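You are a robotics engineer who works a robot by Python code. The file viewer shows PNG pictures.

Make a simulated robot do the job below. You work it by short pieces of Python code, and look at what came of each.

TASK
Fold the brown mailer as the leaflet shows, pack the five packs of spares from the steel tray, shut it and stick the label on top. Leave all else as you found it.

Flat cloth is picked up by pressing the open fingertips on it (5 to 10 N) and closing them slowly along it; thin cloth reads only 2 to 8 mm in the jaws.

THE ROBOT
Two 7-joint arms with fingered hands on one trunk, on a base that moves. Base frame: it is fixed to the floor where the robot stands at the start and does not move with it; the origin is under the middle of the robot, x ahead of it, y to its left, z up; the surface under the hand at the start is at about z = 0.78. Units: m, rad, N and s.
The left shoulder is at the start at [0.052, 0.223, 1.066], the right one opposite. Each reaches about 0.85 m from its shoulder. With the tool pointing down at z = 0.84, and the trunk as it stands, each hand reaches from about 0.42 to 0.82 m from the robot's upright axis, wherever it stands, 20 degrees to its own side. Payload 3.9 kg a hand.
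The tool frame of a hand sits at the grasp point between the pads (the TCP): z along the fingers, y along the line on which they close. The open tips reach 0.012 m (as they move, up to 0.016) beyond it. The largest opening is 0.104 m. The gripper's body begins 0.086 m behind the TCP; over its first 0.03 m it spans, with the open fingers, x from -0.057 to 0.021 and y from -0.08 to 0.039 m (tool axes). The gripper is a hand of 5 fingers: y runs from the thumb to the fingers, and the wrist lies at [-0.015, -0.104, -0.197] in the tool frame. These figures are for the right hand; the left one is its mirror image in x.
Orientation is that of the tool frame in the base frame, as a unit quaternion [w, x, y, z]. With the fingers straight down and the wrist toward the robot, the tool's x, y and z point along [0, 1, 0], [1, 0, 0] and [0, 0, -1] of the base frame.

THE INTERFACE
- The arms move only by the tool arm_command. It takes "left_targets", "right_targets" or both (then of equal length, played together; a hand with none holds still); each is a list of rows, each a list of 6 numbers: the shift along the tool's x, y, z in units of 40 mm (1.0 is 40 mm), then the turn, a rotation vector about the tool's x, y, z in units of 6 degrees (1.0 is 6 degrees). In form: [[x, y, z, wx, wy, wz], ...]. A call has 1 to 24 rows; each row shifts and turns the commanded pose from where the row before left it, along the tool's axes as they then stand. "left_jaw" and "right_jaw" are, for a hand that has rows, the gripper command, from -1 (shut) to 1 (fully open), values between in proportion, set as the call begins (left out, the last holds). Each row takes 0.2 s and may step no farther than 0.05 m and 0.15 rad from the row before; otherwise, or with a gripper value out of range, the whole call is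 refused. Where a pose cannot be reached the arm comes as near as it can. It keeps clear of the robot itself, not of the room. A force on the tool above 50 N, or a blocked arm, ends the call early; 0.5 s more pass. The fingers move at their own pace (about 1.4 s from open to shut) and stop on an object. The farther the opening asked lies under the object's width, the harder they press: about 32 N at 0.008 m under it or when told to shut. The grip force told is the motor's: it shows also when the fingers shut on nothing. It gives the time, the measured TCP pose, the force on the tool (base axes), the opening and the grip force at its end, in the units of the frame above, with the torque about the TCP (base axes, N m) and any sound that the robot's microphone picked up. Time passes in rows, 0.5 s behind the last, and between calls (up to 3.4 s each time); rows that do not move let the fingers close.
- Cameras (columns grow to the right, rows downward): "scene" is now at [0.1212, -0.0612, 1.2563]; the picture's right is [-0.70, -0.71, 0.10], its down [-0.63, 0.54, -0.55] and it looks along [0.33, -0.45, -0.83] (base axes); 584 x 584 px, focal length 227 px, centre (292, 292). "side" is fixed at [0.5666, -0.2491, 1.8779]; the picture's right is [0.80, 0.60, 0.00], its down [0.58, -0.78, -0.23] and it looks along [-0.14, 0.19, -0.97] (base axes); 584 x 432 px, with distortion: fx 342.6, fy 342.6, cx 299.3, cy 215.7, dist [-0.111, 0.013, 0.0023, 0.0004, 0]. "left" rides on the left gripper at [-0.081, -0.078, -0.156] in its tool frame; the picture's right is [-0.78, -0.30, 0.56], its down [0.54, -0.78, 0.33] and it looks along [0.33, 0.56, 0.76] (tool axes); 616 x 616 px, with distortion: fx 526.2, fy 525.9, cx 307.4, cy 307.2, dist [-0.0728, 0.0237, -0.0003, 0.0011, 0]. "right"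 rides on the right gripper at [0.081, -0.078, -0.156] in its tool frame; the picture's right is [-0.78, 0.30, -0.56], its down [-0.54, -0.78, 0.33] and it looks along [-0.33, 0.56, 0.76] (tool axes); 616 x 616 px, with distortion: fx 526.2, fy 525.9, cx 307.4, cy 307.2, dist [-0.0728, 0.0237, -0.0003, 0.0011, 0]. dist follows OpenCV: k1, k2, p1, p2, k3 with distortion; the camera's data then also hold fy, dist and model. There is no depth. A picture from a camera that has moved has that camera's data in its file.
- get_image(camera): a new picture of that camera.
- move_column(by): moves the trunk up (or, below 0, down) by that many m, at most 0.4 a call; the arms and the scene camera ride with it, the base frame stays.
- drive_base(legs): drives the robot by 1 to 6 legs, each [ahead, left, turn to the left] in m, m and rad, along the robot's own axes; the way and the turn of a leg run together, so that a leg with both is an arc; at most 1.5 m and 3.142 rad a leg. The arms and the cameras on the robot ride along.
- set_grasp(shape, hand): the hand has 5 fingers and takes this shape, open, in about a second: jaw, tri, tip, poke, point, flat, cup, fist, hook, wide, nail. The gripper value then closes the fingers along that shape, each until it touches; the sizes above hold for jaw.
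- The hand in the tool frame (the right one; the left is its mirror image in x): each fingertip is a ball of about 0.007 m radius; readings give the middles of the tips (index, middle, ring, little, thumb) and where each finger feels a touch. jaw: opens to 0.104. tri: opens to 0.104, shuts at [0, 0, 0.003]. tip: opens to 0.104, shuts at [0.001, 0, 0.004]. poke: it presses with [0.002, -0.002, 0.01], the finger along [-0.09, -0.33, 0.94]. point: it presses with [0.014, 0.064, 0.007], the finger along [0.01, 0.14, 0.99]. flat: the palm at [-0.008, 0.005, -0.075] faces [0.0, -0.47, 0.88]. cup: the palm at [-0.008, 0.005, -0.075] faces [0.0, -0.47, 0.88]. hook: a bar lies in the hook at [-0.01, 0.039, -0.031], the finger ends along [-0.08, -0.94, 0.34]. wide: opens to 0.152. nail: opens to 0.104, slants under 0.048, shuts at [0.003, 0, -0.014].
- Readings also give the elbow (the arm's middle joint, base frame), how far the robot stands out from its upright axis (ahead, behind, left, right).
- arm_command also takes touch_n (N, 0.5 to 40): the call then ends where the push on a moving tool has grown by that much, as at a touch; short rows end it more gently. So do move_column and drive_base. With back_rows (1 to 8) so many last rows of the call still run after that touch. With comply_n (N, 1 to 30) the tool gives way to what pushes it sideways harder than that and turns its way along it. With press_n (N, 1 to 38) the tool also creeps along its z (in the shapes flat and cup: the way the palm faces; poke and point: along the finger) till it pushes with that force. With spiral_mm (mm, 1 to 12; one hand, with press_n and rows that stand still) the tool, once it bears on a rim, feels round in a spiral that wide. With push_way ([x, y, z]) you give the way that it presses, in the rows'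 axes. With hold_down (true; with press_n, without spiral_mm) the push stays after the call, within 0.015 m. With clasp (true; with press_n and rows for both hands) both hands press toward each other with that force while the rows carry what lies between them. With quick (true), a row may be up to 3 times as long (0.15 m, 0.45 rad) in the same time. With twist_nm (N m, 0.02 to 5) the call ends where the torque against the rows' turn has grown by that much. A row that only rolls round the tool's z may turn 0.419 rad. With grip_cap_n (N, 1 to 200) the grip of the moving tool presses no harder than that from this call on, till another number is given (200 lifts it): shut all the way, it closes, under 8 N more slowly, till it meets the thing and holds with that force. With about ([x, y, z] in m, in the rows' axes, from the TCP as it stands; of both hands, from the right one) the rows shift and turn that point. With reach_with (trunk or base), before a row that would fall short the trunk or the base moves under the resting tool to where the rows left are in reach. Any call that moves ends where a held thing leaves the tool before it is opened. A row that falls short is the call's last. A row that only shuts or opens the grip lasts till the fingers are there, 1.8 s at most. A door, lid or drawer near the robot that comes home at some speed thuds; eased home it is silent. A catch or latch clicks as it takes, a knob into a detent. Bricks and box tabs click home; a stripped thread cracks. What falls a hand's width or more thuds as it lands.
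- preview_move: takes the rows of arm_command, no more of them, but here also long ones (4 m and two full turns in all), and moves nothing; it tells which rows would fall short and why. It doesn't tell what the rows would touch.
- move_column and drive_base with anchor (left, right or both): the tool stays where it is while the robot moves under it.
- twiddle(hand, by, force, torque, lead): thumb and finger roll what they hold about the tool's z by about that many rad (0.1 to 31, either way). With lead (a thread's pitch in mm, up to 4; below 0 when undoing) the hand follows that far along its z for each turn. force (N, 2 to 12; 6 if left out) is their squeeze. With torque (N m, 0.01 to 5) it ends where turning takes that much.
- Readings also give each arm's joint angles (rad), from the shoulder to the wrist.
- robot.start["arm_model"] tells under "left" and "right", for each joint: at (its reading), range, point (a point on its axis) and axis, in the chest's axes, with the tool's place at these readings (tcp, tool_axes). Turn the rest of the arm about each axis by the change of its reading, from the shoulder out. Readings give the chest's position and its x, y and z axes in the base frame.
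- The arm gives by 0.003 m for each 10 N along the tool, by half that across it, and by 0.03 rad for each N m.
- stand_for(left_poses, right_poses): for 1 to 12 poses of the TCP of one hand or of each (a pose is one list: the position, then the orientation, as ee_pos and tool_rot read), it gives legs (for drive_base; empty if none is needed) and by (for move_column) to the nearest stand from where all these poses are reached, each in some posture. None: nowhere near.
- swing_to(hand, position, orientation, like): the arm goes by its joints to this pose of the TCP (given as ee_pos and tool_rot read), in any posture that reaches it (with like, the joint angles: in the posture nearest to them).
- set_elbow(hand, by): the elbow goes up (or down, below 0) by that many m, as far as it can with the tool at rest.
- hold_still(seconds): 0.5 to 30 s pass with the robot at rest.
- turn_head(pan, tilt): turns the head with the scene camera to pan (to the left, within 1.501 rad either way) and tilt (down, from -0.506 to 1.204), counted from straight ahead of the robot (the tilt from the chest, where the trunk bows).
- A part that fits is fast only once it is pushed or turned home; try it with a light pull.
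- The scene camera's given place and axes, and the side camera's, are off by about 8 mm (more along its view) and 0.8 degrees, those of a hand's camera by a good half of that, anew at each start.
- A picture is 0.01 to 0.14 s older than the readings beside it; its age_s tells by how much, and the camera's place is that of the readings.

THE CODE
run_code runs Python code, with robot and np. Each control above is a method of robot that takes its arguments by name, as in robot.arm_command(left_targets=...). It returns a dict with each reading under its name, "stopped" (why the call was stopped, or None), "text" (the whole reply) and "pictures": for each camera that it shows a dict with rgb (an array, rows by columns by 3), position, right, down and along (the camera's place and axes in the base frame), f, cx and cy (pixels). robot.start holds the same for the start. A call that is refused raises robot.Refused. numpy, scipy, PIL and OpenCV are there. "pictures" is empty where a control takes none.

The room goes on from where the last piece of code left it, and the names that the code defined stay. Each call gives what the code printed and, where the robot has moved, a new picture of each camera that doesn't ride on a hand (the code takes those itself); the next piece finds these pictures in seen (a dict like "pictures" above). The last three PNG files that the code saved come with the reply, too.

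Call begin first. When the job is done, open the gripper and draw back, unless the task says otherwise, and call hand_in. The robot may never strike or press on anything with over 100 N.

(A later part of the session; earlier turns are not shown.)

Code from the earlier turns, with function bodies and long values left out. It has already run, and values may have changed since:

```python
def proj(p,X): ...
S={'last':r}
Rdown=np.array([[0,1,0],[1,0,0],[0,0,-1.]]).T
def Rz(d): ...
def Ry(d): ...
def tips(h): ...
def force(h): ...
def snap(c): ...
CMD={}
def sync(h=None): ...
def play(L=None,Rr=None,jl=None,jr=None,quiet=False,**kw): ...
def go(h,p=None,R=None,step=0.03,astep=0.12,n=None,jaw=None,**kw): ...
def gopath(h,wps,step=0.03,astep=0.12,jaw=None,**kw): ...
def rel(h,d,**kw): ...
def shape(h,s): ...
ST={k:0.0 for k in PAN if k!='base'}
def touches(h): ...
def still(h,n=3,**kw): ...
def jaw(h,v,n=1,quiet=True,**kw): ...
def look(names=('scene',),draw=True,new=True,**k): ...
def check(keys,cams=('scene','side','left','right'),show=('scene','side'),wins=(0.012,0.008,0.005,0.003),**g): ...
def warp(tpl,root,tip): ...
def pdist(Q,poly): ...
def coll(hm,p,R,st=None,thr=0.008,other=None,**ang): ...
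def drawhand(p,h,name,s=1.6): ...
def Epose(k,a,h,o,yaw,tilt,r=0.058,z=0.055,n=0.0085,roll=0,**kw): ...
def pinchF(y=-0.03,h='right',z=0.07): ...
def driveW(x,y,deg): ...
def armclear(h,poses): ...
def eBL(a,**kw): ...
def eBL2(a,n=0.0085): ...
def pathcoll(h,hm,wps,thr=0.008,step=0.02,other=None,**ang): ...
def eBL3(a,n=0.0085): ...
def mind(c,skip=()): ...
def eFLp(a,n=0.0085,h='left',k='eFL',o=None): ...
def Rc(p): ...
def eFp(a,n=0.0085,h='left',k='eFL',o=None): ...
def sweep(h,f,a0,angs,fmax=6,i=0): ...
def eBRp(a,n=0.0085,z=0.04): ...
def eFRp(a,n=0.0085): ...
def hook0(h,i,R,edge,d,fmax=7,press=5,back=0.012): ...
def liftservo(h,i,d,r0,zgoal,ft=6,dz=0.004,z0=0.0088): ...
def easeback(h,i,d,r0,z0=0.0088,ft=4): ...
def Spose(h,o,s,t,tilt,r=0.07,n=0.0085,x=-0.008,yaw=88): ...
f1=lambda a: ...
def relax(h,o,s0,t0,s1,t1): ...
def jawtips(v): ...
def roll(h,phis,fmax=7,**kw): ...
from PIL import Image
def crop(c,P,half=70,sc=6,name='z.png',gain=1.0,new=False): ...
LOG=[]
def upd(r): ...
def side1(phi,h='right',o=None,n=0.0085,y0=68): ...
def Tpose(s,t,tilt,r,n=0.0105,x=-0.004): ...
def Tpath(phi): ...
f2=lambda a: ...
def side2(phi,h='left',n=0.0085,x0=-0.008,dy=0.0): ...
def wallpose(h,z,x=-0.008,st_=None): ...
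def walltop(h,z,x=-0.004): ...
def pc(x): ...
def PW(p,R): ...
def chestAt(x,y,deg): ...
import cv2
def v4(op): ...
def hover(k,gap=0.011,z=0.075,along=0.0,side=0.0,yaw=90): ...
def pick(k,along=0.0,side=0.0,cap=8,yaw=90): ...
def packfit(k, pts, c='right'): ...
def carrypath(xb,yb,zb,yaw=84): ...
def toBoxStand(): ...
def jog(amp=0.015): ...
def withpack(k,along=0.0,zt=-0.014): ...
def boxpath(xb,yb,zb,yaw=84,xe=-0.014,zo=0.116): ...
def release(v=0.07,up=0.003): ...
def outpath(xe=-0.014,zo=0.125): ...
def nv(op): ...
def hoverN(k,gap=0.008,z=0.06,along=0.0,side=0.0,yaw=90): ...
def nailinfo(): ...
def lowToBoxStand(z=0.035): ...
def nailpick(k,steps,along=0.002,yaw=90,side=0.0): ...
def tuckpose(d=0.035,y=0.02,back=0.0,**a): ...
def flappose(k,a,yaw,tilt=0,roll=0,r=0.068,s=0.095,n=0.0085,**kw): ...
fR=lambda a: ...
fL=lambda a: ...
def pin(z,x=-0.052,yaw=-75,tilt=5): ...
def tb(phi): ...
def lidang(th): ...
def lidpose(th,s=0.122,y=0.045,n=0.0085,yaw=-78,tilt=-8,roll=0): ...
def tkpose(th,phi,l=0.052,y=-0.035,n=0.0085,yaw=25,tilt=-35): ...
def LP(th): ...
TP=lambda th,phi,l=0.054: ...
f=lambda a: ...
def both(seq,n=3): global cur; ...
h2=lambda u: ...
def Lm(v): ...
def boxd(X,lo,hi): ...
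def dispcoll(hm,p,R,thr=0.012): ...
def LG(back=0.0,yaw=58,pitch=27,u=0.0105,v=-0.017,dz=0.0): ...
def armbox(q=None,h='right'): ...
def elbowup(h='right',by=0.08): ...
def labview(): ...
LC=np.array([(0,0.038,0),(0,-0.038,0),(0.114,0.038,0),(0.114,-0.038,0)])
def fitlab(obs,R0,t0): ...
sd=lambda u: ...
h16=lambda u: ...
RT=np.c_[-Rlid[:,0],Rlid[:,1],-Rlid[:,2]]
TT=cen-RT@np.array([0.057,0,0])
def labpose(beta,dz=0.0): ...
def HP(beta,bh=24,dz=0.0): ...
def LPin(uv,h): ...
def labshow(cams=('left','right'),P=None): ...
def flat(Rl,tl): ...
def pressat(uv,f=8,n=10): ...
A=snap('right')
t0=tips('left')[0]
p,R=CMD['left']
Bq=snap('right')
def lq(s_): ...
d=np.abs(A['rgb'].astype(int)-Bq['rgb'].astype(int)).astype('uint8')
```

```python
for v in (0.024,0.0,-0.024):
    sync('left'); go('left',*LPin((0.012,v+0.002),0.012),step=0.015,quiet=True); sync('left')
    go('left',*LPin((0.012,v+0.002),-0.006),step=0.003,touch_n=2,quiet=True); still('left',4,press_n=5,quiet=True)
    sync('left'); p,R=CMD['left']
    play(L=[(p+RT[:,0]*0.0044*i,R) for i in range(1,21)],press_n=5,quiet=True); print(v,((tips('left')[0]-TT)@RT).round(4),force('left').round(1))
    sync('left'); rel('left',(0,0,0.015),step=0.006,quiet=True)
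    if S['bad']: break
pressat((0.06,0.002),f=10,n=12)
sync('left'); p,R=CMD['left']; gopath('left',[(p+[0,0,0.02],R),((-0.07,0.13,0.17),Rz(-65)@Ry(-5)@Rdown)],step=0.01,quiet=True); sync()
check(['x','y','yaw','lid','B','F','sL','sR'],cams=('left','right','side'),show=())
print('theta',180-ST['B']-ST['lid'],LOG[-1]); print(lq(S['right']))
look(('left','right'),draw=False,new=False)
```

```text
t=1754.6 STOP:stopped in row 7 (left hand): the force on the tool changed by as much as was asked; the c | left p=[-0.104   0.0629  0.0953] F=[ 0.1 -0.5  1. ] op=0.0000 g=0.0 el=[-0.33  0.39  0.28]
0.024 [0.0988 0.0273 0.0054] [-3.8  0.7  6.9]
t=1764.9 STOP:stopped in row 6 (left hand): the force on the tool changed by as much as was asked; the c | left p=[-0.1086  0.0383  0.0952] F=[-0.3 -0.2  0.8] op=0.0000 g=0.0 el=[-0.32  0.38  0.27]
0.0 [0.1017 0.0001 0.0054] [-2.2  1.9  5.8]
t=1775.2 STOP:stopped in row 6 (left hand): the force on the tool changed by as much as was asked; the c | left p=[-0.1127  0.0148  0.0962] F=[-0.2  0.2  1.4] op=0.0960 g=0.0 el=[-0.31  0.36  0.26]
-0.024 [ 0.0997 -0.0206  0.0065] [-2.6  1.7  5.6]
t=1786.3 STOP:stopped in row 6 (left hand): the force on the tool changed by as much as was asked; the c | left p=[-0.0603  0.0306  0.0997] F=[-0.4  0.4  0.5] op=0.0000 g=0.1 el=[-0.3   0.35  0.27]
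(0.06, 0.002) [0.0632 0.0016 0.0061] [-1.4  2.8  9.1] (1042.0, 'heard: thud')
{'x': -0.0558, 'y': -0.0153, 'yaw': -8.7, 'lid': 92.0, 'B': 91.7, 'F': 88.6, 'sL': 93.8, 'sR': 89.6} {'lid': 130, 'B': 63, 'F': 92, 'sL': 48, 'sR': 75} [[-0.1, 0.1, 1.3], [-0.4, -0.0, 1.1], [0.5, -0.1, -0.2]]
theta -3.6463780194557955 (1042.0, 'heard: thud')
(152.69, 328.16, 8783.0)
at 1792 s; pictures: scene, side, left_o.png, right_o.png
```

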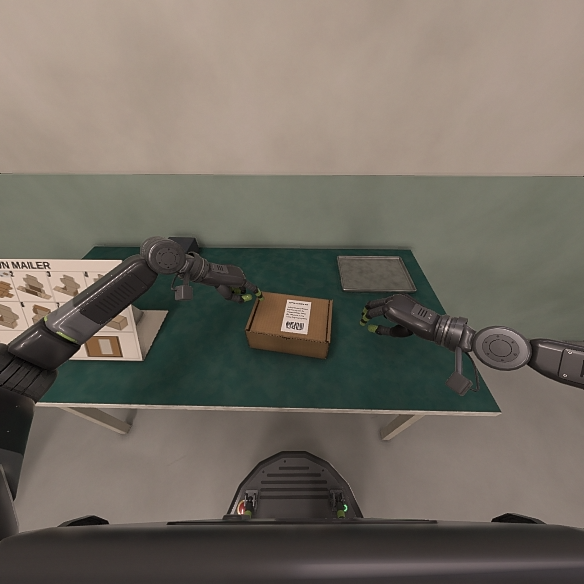

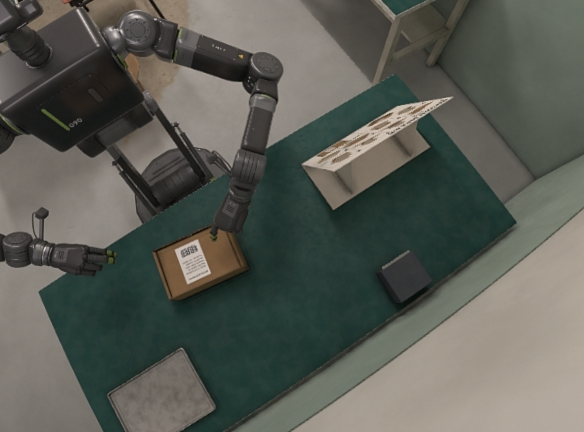

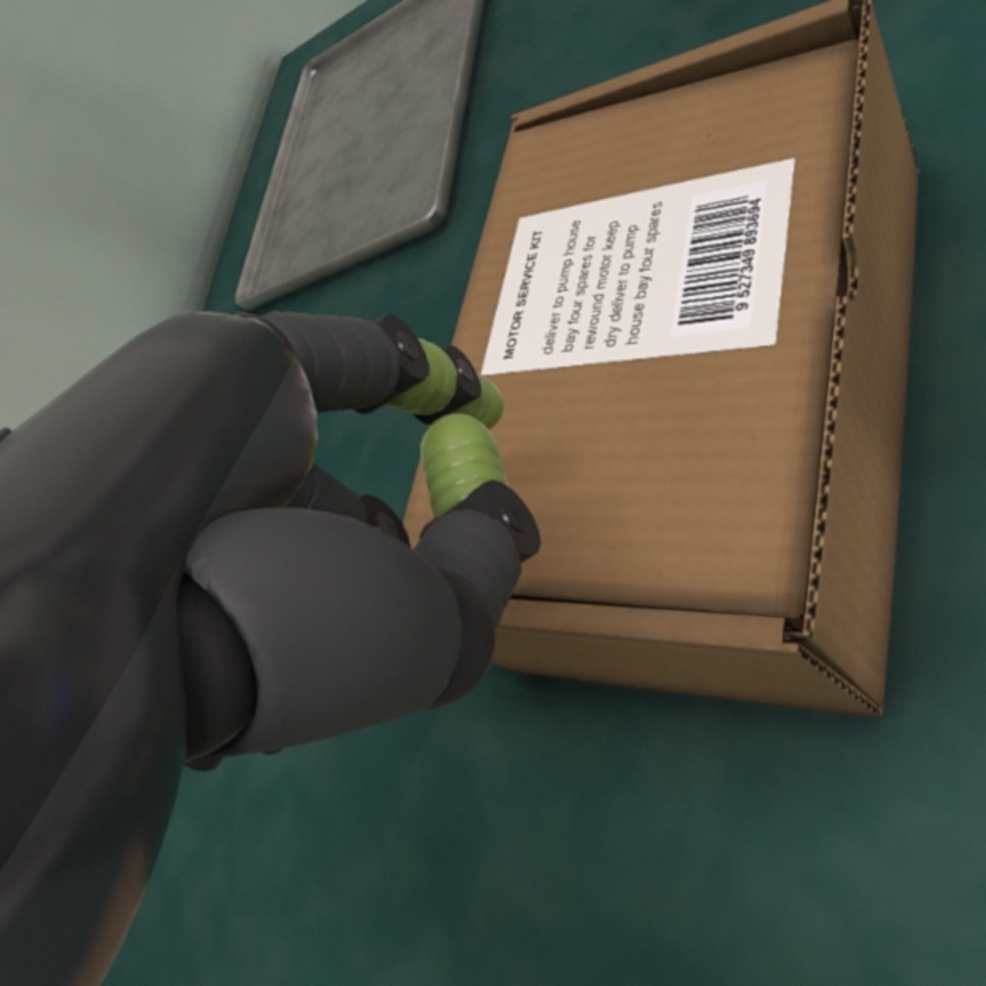

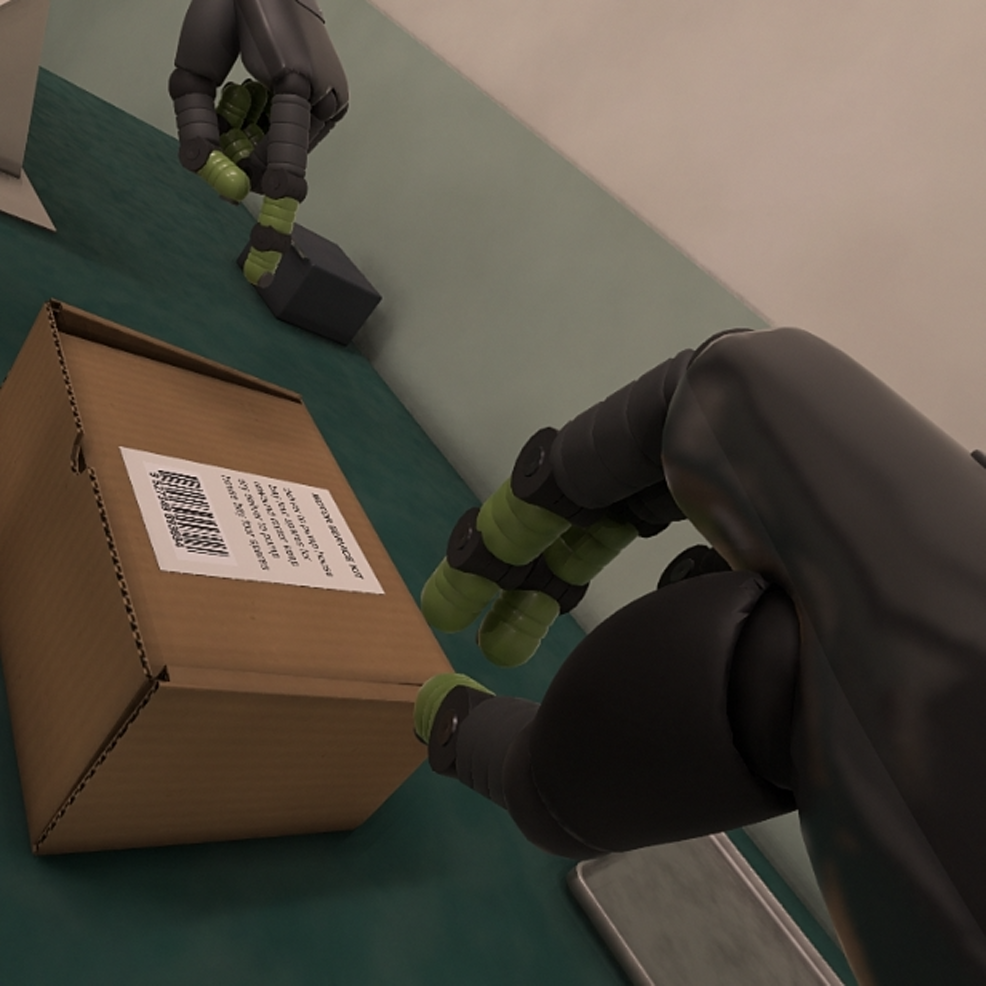

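```python
sync()
gopath('left',[((-0.17,0.24,0.27),Rz(-55)@Ry(-10)@Rdown)])
gopath('right',[((-0.17,-0.32,0.26),Rz(50)@Ry(-30)@Rdown)])
for h in ('left','right'):
    shape(h,'jaw')
    jaw(h,1,4,grip_cap_n=200)
r=robot.hold_still(seconds=5)
print(r['text'])
```

```text
t=1794.7 | left p=[-0.1738  0.24    0.272 ] F=[-0.5  0.2 -0.3] op=0.0000 g=0.0 el=[-0.49  0.52  0.39]
t=1798.6 | right p=[-0.1698 -0.3223  0.2585] F=[ 0.4  0.1 -0.2] op=0.0084 g=0.0 el=[-0.56 -0.58  0.43]
time: 1807.7
left_ee_pos: [0.2235, -0.063, 1.0521]
left_tool_rot: [0.085, 0.986, 0.141, 0.013]
left_contact_force: [0.8, 0.8, 0.0]
left_mean force: [-0.05, 0.1, -0.03]
left_wrist_torque: [-0.03, 0.0, -0.02]
left_opening: 0.1025
left_finger_force: 0.1
left_shape: jaw
left_fingertips: [[-0.0064, 0.0557, 0.0036], [0.011, 0.0592, 0.0041], [0.0279, 0.0598, -0.0005], [0.0413, 0.0543, -0.0178], [-0.001, -0.0595, 0.0015]]
left_joint angles: [0.791, 1.424, -0.648, 2.11, 1.841, -0.967, -0.403]
left_elbow: [0.0098, 0.3037, 1.1746]
right_ee_pos: [0.0442, -0.5958, 1.0384]
right_tool_rot: [0.128, 0.476, 0.84, 0.226]
right_contact_force: [0.2, 0.0, 0.1]
right_mean force: [-0.16, 0.03, 0.02]
right_wrist_torque: [-0.01, 0.03, 0.03]
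right_opening: 0.1041
right_finger_force: 0.0
right_shape: jaw
right_fingertips: [[0.0055, 0.0592, 0.0033], [-0.0105, 0.0579, 0.0038], [-0.0288, 0.06, 0.001], [-0.0438, 0.0573, -0.019], [-0.0001, -0.0589, 0.0015]]
right_joint angles: [1.354, 1.707, -1.543, 2.105, 2.559, -0.483, -1.203]
right_elbow: [-0.4085, -0.712, 1.214]
trunk travel left (down, up): [-0.324, 0.067]
robot x, y, heading: [-0.2257, -0.1937, -0.324]
stands out: [0.46, 0.353, 0.616, 0.613]
chest position: [-0.2494, -0.1838, 1.2097]
chest axes: [[0.949, -0.3148, -0.0171], [0.3148, 0.9491, 0.0002], [0.0162, -0.0056, 0.9999]]
head pan, tilt: [0.0, 0.798]
at 1808 s; pictures: scene, side
```

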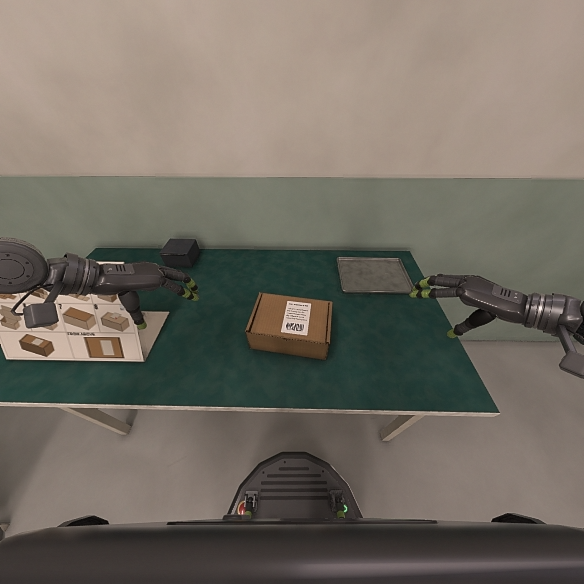

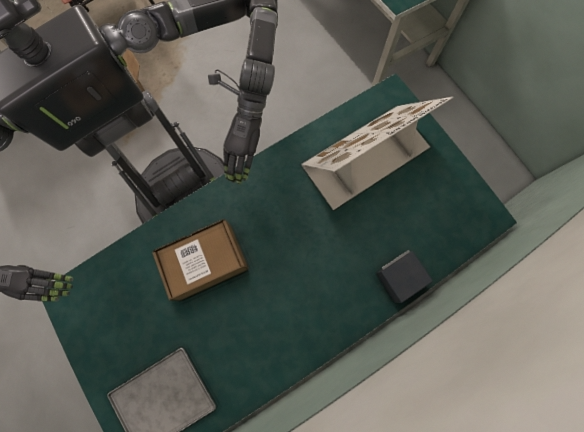

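```python
from PIL import Image
a=Image.fromarray(seen['scene']['rgb']).crop((230,270,350,375)).resize((960,840),Image.LANCZOS); a.save('/tmp/fin_a.png')
b=Image.fromarray(seen['side']['rgb']).crop((135,205,265,315)).resize((1040,880),Image.LANCZOS); b.save('/tmp/fin_b.png')
c=Image.fromarray(seen['scene']['rgb']).crop((0,270,180,375)).resize((1080,630),Image.LANCZOS); c.save('/tmp/fin_c.png')
```

```text
at 1808 s; pictures: fin_a.png, fin_b.png, fin_c.png
```

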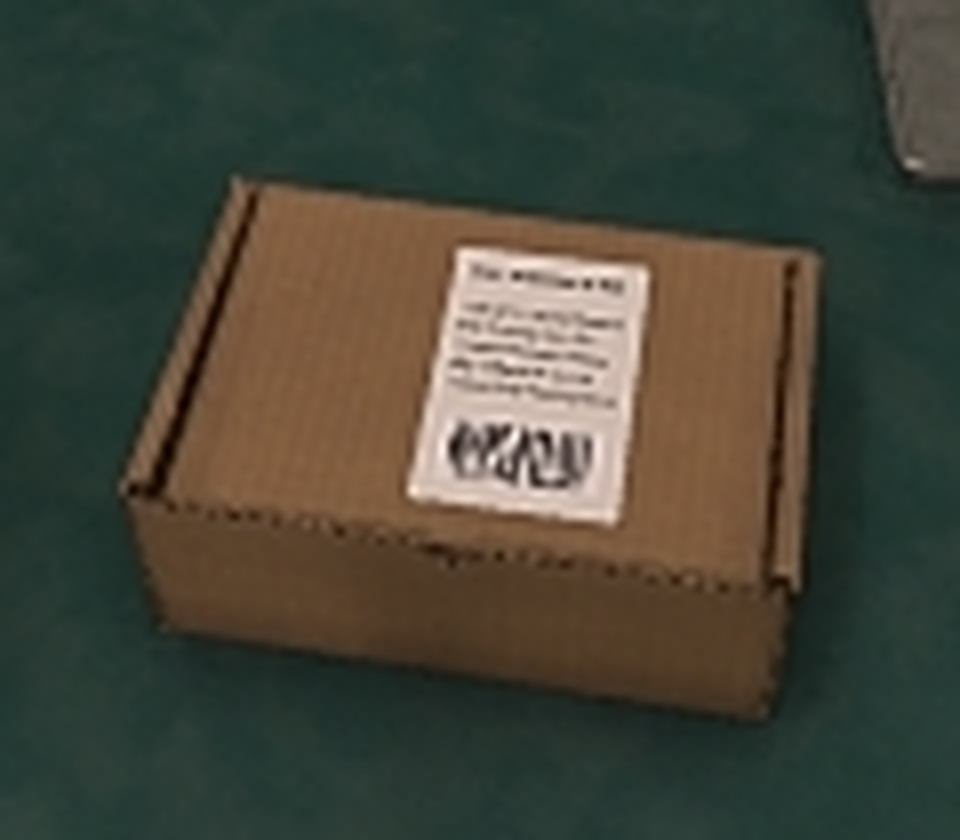

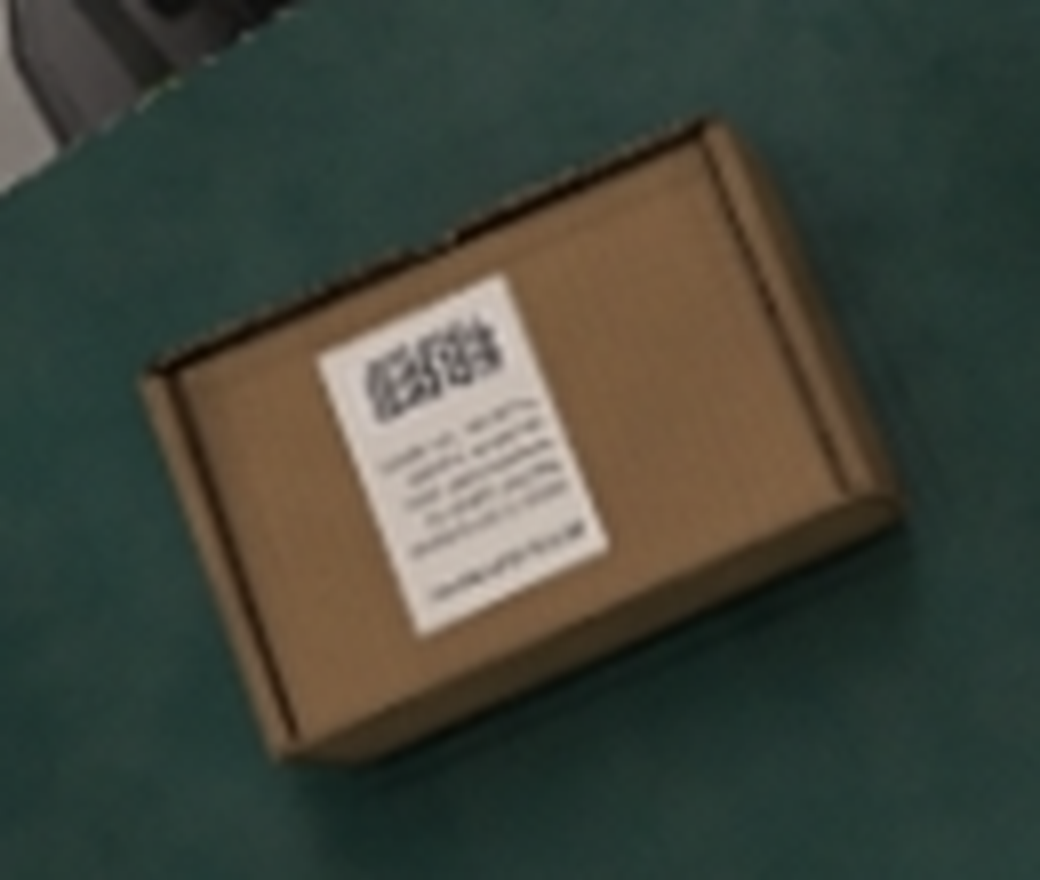

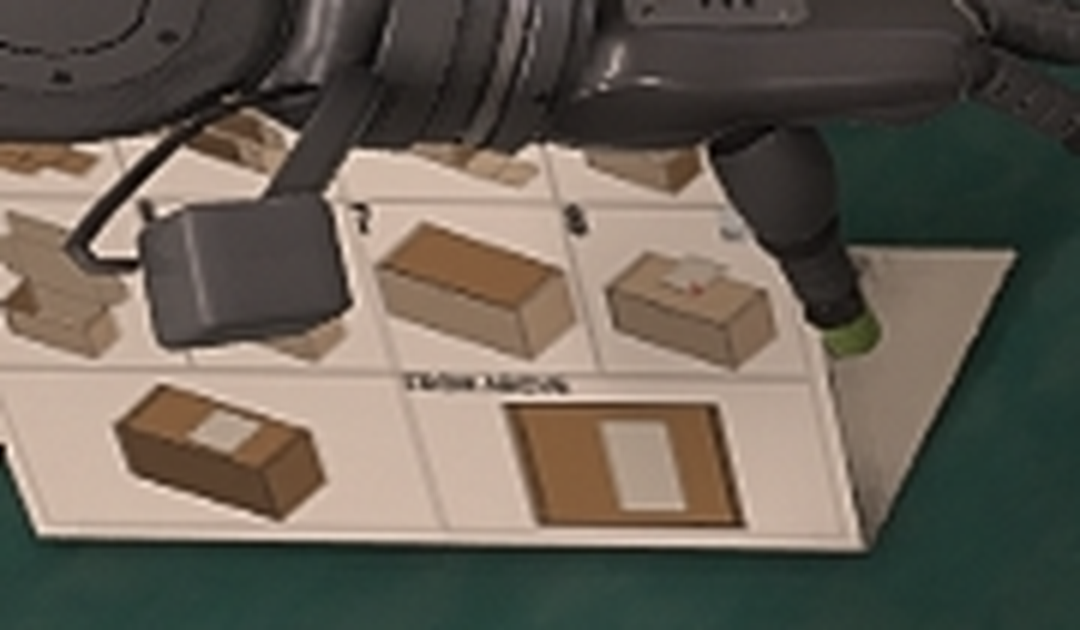

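Request:
hand_in()

```text
Handed in.
```

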